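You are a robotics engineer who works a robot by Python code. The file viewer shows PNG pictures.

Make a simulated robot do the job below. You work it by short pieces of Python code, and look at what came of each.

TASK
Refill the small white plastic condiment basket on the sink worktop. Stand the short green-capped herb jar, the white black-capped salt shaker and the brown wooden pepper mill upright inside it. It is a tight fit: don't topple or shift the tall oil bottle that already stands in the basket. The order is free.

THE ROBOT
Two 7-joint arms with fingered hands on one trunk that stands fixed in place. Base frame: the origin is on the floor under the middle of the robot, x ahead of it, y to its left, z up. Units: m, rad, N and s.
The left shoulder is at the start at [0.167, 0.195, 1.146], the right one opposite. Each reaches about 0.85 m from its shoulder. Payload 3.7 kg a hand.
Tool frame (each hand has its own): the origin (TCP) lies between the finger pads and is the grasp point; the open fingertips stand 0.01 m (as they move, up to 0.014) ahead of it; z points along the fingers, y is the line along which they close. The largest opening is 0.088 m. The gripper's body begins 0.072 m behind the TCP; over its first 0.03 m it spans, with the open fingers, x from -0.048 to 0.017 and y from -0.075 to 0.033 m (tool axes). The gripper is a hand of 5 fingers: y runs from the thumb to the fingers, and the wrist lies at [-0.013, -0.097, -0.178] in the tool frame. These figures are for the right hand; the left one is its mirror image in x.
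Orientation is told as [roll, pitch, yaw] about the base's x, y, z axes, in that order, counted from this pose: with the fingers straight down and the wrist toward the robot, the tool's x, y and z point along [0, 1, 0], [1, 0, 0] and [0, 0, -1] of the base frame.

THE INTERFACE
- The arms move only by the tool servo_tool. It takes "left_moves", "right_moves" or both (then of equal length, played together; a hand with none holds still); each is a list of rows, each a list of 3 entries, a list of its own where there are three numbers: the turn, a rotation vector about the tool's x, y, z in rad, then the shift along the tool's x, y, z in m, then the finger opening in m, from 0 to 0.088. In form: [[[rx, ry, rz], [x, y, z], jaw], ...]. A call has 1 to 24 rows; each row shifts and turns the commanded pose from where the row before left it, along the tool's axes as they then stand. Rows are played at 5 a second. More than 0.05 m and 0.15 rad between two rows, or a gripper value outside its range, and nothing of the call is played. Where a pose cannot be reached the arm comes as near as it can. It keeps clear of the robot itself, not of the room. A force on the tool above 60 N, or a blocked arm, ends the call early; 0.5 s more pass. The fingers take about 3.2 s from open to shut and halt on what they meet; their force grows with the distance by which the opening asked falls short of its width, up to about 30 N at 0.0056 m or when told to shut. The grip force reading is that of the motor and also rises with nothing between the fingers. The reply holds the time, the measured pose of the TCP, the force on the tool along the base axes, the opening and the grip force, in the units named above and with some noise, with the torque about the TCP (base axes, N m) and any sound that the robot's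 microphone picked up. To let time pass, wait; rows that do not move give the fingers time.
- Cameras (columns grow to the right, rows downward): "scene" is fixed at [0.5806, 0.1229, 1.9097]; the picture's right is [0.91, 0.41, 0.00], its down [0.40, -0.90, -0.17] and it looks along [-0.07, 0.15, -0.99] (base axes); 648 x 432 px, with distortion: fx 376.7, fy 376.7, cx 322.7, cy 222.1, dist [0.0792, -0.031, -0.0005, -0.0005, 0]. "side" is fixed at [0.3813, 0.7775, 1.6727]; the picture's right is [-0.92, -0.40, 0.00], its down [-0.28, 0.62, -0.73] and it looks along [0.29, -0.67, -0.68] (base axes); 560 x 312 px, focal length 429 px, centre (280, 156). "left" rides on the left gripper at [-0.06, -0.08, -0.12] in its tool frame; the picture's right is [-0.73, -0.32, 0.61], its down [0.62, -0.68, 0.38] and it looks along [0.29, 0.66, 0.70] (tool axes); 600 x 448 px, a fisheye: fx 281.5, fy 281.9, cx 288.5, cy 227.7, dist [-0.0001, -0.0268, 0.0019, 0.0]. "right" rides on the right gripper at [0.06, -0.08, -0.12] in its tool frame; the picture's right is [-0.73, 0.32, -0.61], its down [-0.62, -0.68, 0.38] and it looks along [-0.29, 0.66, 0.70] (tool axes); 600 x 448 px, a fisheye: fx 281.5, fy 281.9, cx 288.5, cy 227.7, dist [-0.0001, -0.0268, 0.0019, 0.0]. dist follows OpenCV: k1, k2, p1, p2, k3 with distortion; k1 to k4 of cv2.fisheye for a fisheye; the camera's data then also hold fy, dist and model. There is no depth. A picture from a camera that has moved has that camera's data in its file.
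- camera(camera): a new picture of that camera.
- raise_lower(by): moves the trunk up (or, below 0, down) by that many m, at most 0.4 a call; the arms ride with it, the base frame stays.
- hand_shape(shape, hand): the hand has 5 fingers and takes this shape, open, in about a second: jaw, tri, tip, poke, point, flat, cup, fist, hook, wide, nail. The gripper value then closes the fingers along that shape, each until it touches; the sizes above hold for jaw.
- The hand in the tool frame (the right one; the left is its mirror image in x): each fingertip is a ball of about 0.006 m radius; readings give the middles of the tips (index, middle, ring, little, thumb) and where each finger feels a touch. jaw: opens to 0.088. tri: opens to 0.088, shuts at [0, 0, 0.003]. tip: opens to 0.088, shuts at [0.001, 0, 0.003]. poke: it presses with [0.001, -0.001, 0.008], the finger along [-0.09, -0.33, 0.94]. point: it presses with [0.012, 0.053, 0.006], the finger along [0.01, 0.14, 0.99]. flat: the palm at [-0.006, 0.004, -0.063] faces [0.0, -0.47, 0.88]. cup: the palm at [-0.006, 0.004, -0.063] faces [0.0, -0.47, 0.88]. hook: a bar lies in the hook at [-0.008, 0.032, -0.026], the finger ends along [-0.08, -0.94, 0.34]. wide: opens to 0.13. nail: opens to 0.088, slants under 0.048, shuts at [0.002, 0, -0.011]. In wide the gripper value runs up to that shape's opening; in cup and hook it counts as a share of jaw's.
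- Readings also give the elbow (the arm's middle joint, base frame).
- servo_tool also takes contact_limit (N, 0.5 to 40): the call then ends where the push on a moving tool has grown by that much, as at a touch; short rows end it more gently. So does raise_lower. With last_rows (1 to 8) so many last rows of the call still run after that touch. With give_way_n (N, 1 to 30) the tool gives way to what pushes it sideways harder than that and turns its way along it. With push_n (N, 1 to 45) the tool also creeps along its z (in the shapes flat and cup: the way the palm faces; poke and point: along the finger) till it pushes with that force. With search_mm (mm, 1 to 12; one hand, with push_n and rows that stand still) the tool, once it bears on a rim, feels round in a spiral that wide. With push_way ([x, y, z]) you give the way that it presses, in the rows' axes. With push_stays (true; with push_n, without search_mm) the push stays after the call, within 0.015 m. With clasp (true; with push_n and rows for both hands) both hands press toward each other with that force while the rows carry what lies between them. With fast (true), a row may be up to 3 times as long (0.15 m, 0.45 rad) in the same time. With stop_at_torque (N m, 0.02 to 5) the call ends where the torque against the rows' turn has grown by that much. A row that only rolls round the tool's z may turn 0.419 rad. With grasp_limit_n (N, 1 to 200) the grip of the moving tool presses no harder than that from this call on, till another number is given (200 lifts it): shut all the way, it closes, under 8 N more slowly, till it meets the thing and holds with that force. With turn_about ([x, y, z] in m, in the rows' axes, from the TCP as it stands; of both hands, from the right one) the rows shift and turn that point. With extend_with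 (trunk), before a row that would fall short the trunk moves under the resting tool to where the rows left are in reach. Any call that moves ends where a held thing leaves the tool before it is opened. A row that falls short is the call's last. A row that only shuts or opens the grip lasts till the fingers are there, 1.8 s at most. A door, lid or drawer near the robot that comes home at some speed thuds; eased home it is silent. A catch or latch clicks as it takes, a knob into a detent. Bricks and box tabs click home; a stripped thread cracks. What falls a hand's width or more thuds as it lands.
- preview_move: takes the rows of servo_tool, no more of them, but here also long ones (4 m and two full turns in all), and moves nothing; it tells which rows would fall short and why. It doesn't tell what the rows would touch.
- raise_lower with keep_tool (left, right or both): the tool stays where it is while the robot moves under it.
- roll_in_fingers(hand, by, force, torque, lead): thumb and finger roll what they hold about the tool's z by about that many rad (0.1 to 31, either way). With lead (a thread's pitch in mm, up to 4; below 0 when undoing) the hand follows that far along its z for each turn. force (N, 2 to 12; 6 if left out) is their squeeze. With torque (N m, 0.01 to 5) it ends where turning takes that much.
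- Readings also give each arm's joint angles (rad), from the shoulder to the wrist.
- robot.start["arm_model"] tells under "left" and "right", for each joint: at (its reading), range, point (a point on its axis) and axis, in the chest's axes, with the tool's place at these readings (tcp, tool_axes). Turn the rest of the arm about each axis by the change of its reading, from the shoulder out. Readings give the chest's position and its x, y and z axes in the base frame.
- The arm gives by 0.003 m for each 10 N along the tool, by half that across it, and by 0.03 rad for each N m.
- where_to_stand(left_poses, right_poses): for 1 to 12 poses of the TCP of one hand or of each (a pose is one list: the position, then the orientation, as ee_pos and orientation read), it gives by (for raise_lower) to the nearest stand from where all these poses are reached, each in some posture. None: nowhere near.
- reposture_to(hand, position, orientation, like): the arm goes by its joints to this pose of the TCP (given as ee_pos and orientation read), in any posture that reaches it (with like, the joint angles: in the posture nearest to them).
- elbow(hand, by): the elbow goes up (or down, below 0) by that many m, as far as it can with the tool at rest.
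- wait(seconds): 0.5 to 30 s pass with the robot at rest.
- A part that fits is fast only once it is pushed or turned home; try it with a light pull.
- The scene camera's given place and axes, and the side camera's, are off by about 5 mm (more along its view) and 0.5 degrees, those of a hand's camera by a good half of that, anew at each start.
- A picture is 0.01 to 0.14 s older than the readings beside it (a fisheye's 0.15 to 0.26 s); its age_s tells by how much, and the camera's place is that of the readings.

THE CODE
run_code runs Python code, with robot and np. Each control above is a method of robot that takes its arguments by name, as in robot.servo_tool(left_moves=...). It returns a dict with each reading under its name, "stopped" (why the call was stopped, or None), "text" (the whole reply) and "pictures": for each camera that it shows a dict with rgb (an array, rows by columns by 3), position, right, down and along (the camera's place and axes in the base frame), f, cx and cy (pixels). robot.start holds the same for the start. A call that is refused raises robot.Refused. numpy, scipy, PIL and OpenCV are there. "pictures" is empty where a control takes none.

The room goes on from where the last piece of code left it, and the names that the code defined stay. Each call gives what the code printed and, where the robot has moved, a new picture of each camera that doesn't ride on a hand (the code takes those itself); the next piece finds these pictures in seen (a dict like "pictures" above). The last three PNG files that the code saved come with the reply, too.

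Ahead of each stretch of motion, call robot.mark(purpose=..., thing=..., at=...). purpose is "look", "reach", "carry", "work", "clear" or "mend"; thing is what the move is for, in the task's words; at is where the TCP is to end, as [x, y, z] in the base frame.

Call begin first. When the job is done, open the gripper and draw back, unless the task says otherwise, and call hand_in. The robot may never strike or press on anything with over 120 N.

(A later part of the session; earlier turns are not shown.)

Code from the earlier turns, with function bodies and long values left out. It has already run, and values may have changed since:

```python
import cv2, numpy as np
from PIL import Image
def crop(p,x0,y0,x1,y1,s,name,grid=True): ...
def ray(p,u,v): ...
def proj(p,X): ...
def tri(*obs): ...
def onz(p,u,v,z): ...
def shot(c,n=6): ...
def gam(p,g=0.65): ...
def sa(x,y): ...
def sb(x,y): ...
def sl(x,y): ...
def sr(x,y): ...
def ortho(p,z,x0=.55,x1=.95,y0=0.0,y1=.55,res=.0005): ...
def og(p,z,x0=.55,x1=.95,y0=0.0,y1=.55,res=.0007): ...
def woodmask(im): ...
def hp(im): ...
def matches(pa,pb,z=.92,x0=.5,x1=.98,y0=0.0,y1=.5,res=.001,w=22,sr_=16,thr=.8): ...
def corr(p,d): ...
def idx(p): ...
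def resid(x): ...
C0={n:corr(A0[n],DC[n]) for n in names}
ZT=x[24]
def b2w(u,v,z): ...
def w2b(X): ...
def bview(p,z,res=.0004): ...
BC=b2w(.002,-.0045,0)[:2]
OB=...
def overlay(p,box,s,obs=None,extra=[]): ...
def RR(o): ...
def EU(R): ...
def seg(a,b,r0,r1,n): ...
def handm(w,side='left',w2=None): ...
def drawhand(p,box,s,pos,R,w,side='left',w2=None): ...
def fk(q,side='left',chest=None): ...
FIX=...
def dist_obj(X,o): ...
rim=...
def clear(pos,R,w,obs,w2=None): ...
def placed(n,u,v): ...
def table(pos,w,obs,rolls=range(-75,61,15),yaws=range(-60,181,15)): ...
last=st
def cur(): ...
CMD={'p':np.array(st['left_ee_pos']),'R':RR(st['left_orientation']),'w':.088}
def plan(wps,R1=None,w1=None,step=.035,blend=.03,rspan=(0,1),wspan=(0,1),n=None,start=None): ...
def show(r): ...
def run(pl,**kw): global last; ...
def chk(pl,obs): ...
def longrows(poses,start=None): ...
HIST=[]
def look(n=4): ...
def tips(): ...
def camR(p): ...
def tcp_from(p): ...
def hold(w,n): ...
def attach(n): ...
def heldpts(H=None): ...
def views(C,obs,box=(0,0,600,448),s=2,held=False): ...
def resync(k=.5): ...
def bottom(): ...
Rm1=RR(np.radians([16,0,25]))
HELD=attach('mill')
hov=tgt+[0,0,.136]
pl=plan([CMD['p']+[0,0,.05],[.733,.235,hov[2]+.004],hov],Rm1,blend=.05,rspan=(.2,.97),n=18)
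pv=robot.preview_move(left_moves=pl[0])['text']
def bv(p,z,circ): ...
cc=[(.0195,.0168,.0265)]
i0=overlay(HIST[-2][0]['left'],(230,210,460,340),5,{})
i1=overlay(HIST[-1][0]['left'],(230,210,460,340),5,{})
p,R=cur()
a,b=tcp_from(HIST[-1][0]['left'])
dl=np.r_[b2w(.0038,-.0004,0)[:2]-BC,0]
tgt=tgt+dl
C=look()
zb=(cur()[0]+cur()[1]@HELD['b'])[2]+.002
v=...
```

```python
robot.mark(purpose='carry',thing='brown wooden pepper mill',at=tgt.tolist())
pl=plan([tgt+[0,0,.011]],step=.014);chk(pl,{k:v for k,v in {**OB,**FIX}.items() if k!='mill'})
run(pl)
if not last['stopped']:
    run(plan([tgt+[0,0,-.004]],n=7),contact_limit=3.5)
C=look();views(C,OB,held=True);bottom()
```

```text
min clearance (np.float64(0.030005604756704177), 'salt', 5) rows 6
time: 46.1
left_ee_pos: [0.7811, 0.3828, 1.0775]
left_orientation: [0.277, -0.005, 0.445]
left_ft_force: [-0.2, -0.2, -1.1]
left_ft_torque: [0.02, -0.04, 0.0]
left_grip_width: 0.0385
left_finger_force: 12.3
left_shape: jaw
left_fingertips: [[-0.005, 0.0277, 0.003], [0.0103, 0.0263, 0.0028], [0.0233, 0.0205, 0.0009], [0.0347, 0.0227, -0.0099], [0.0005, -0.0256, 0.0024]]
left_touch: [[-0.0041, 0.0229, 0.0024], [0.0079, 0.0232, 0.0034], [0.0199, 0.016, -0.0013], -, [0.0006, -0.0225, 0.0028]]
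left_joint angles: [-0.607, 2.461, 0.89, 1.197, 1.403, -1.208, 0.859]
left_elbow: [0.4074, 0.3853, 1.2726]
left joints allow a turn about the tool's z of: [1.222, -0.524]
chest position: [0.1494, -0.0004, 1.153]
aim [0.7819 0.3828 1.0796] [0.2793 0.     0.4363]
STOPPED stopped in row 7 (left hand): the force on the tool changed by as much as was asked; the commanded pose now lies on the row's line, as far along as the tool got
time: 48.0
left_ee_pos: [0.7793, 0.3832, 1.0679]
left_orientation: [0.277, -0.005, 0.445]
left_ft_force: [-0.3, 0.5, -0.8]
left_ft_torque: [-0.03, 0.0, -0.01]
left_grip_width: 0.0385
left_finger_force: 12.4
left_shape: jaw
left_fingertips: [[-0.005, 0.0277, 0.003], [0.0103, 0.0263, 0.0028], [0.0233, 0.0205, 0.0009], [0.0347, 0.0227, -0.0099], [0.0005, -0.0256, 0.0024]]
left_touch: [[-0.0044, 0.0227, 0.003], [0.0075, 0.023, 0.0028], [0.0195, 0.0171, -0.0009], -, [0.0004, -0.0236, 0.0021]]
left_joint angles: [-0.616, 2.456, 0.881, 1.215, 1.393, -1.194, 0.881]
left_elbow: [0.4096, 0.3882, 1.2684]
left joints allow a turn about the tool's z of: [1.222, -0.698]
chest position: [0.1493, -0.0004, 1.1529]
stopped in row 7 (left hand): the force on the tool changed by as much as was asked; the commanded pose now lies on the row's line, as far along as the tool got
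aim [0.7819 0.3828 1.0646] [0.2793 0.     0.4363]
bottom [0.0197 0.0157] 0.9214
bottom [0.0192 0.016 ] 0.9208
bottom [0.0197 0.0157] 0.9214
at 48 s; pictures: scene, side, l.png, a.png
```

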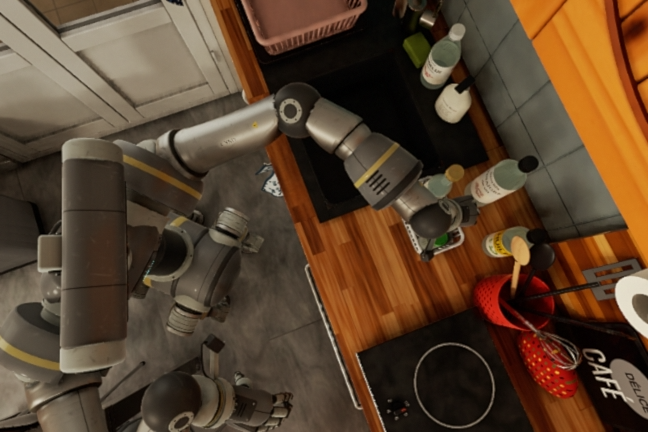

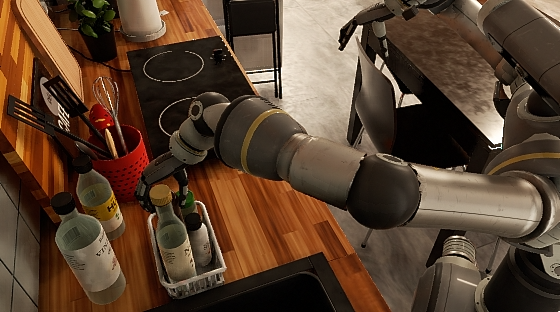

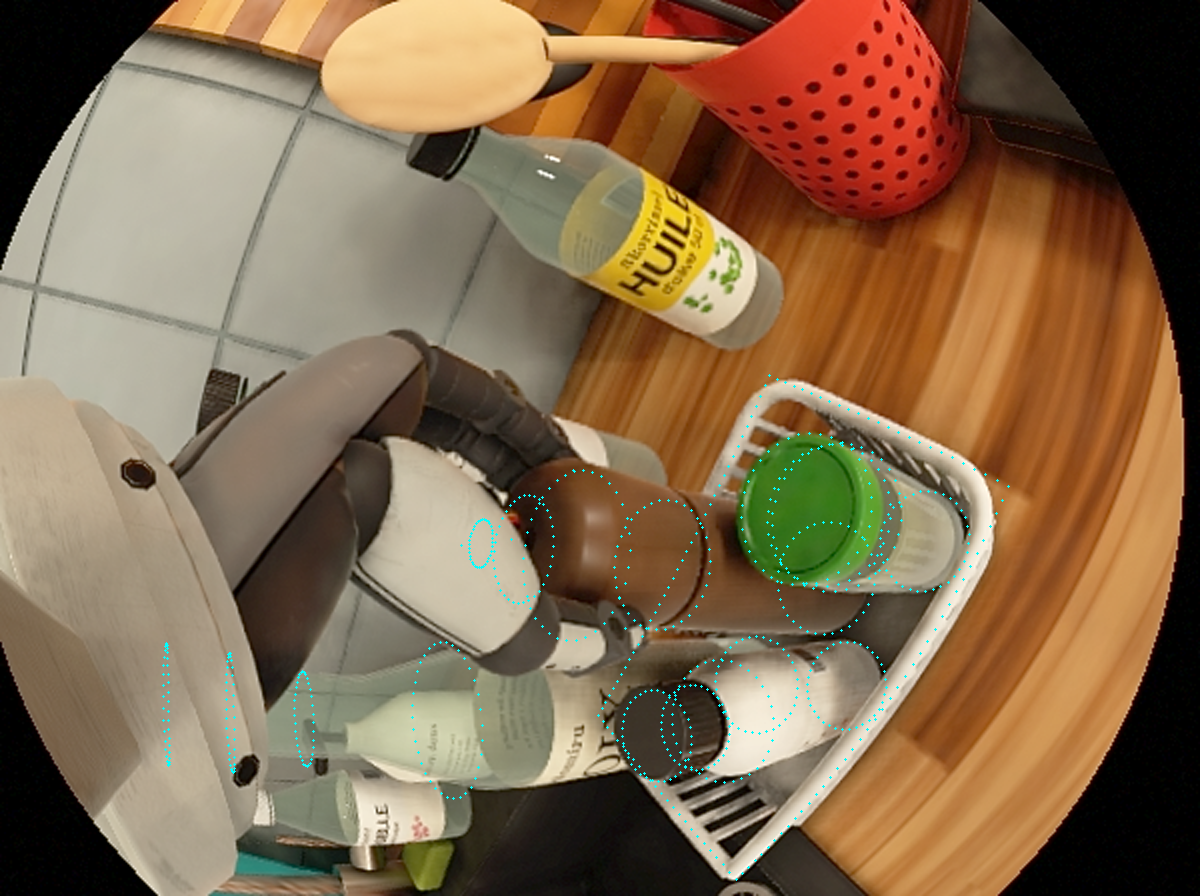

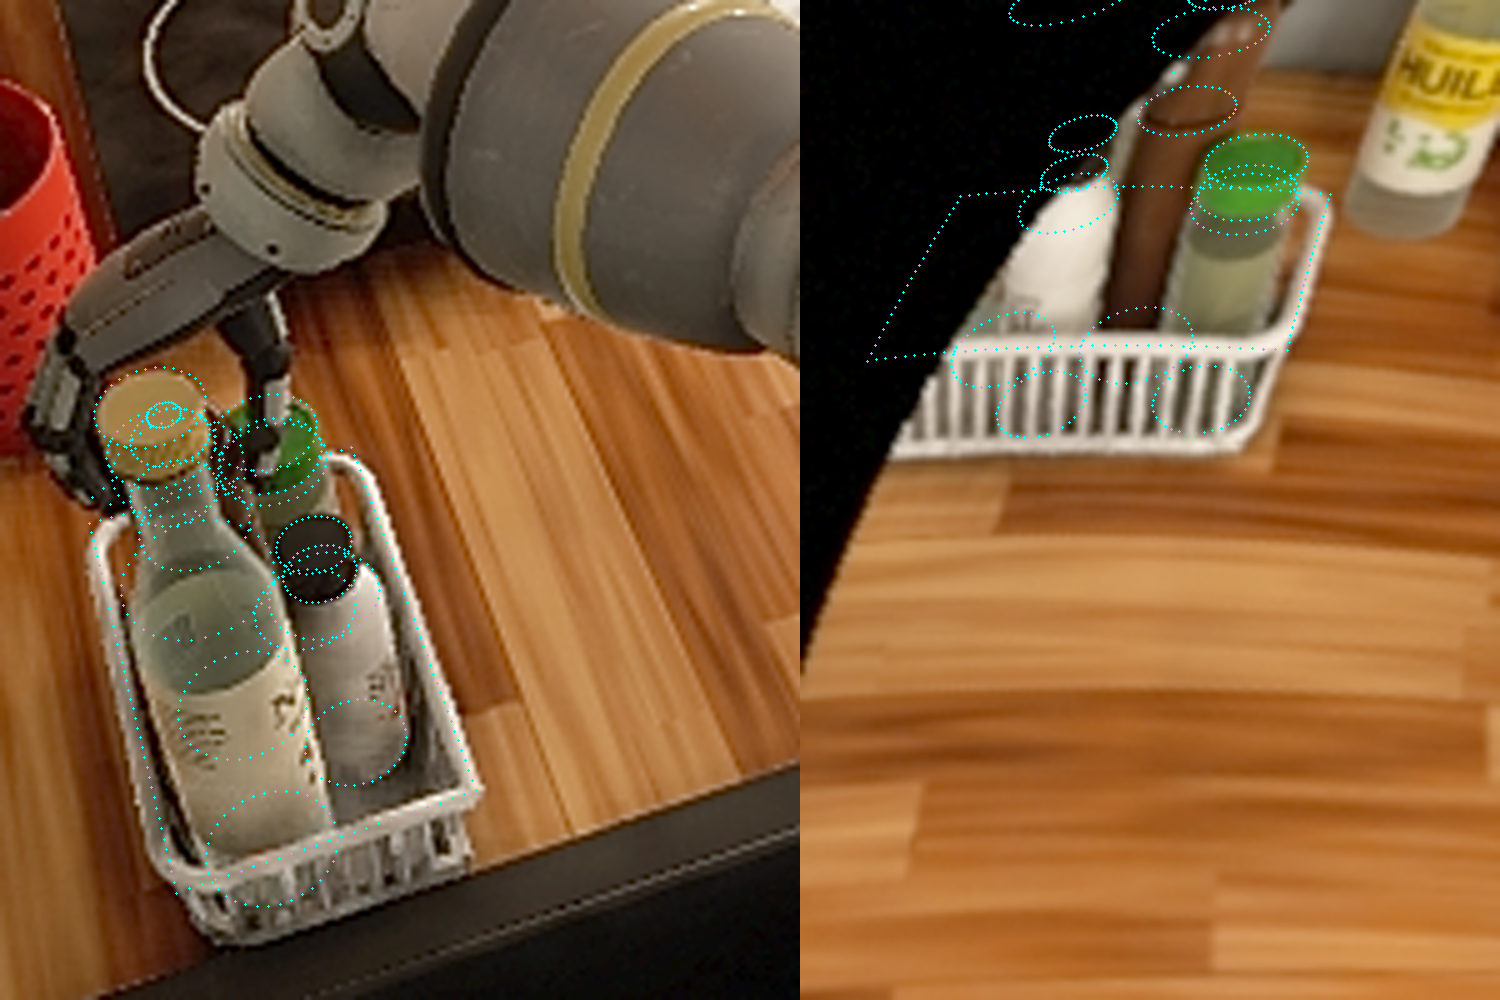

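```python
OB['mill']['c']=b2w(.0197,.0162,0)[:2];OB['mill']['z']=ZT+.004
end=np.array([.60,.28,1.20])
robot.mark(purpose='clear',thing='brown wooden pepper mill',at=end.tolist())
run(hold(.064,2))
pl=plan([CMD['p']+[0,-.002,.085],[.72,.305,1.185],end],RR(np.radians([10,0,0])),.088,blend=.04,rspan=(.25,1),wspan=(.3,.9),n=16)
cl=min(clear(p,R,w,{k:v for k,v in {**OB,**FIX}.items() if k!='mill'}) for p,R,w in pl[1]);cg=min(clear(p,R,w,{'g':OB['mill']}) for p,R,w in pl[1])
pv=robot.preview_move(left_moves=pl[0])['text'];print(cl,cg,pv)
if cl[0]>.012 and cg[0]>.004 and pv.startswith('every') and last['left_grip_width']>.06:
    run(pl)
C=look()
Image.fromarray(overlay(C['left'],(0,0,600,448),2,{})).save('l.png')
Image.fromarray(np.hstack([overlay(c['side'],(130,165,250,310),6,{'oil':OB['oil']},[rim]) for c in (C0,C)])).save('a.png')
Image.fromarray(np.hstack([overlay(c['scene'],(380,150,480,270),7,{'oil':OB['oil']},[rim]) for c in (C0,C)])).save('b.png')
```

```text
time: 49.6
left_ee_pos: [0.7793, 0.3831, 1.0679]
left_orientation: [0.277, -0.005, 0.445]
left_ft_force: [0.2, -0.2, -0.3]
left_mean force: [0.07, 0.05, -0.01]
left_ft_torque: [-0.02, 0.0, -0.01]
left_grip_width: 0.0638
left_finger_force: 0.1
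left_shape: jaw
left_fingertips: [[-0.0045, 0.0385, 0.0032], [0.0096, 0.0374, 0.003], [0.0231, 0.0381, -0.0004], [0.0348, 0.0378, -0.0107], [0.0007, -0.0386, 0.0023]]
left_joint angles: [-0.616, 2.456, 0.881, 1.216, 1.393, -1.194, 0.881]
left_elbow: [0.4096, 0.3882, 1.2684]
left joints allow a turn about the tool's z of: [1.222, -0.698]
chest position: [0.1493, -0.0004, 1.153]
aim [0.7793 0.3832 1.0679] [ 0.277 -0.005  0.445]
(np.float64(0.016688291343960937), 'salt') (np.float64(0.00878433714444204), 'g') every row is in reach
left fingertips at the last pose, as now bent (base frame): [[0.639, 0.276, 1.196], [0.639, 0.29, 1.199], [0.639, 0.303, 1.204], [0.639, 0.313, 1.217], [0.562, 0.281, 1.198]]
time: 53.2
left_ee_pos: [0.6009, 0.2799, 1.2013]
left_orientation: [0.176, 0.002, 0.001]
left_ft_force: [-0.3, 0.6, -0.5]
left_ft_torque: [0.01, -0.02, 0.01]
left_grip_width: 0.082
left_finger_force: 0.0
left_shape: jaw
left_fingertips: [[-0.0052, 0.0479, 0.0024], [0.0084, 0.0494, 0.0034], [0.0238, 0.0516, -0.0005], [0.0361, 0.048, -0.0157], [-0.0003, -0.0501, 0.001]]
left_joint angles: [-0.14, 2.129, 1.038, 1.925, 1.592, -1.414, 0.759]
left_elbow: [0.2849, 0.4628, 1.3056]
left joints allow a turn about the tool's z of: [2.269, -1.396]
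chest position: [0.1476, 0.0011, 1.1525]
aim [0.6  0.28 1.2 ] [ 0.1745  0.     -0.    ]
at 55 s; pictures: scene, side, l.png, a.png, b.png
```

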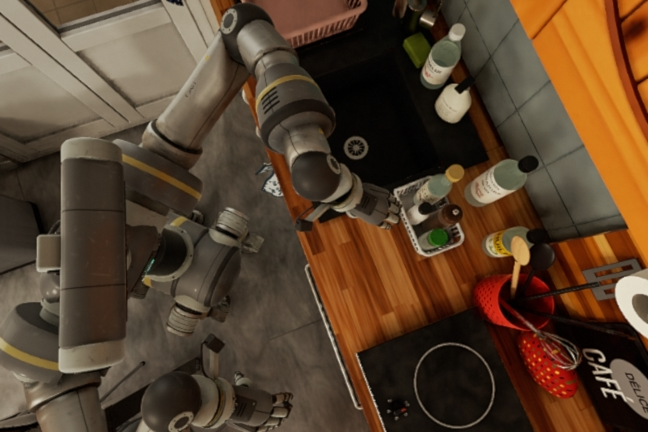

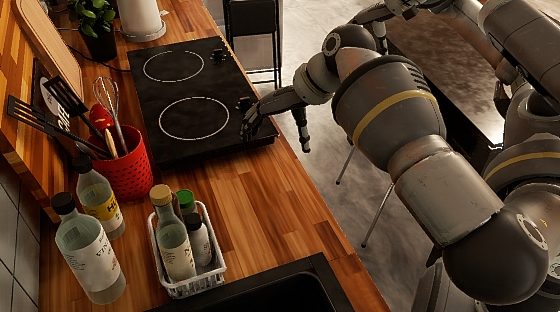

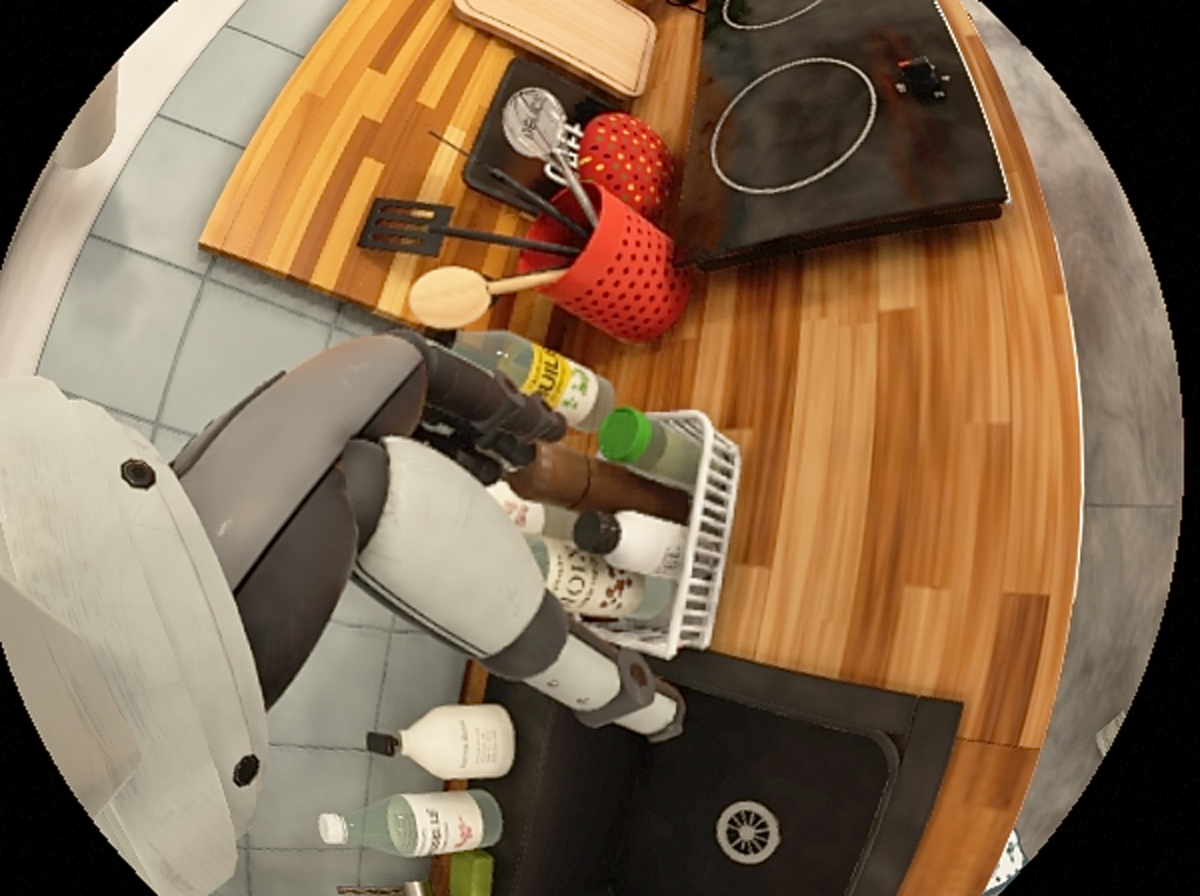

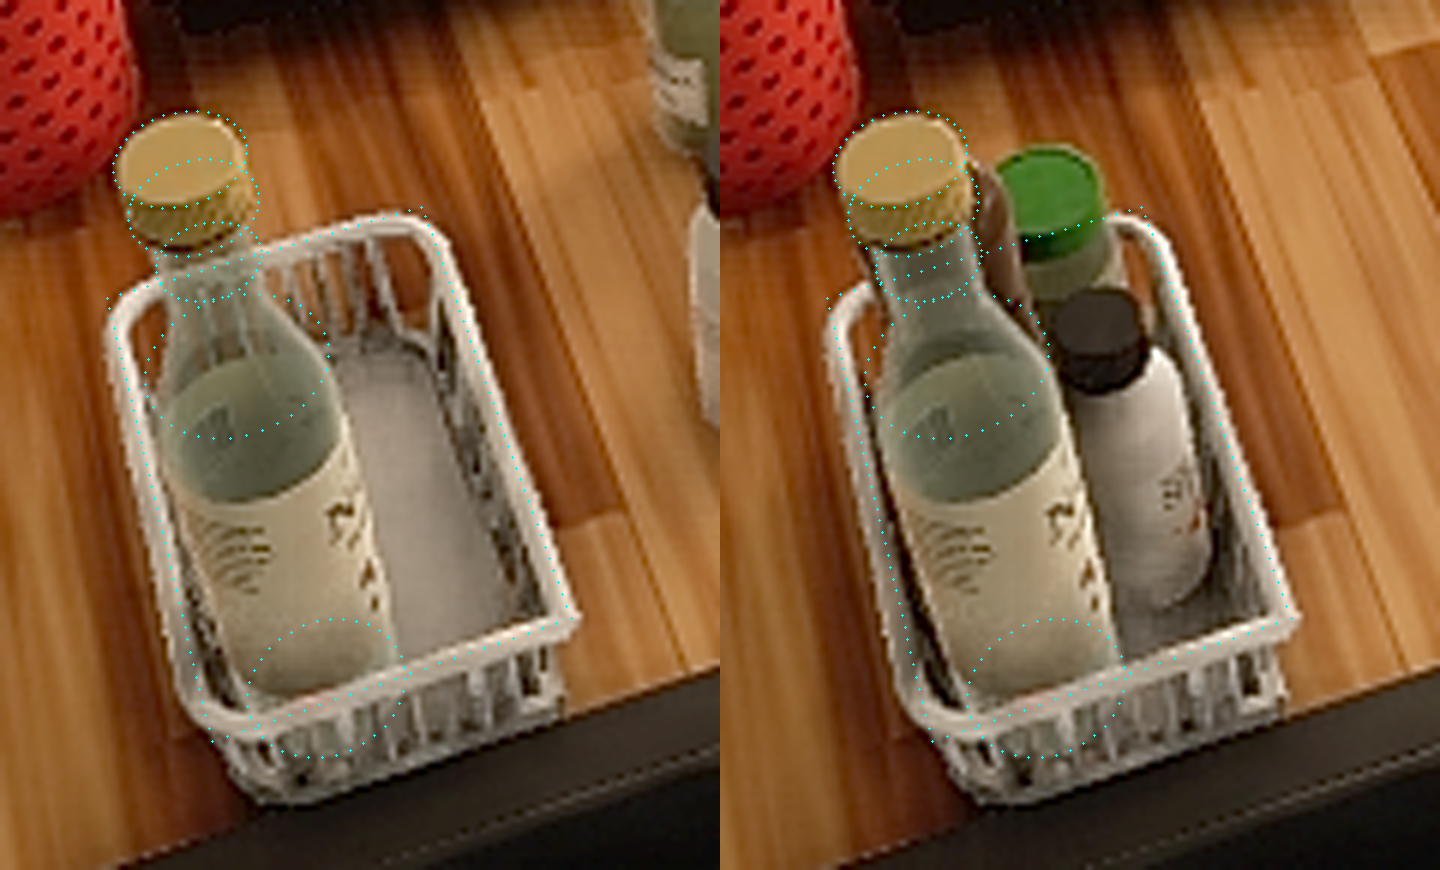

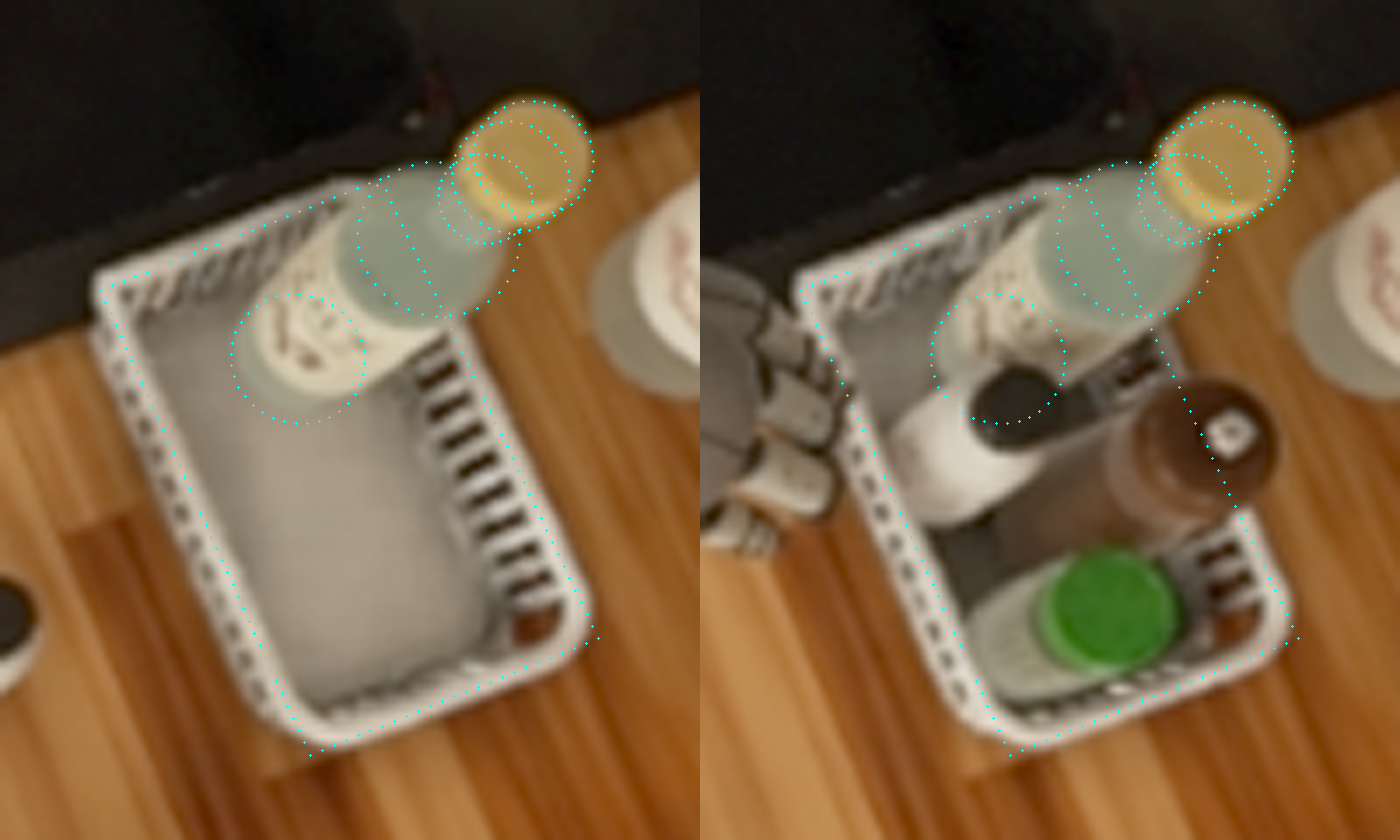

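```python
for n,(x,y),h in [('mill',(532,433),.175),('salt',(320,406),.127),('green',(418,608),.114)]:
    X=onz(C['scene'],380+x/7-.5,150+y/7-.5,ZT+.0045+h);print(n,w2b(X),w2b(OB[n]['c']))
print('hand clearance',clear(*cur(),.088,{**OB,**FIX}))
```

```text
mill [0.0213 0.0165] [0.0197 0.0162]
salt [-0.0154 -0.0245] [-0.0155 -0.0228]
green [ 0.058  -0.0188] [ 0.058  -0.0197]
hand clearance (np.float64(0.1321633595957686), 'oil')
at 55 s; pictures: none, as the robot has not moved
```

Request:
hand_in()

```text
Handed in.
```

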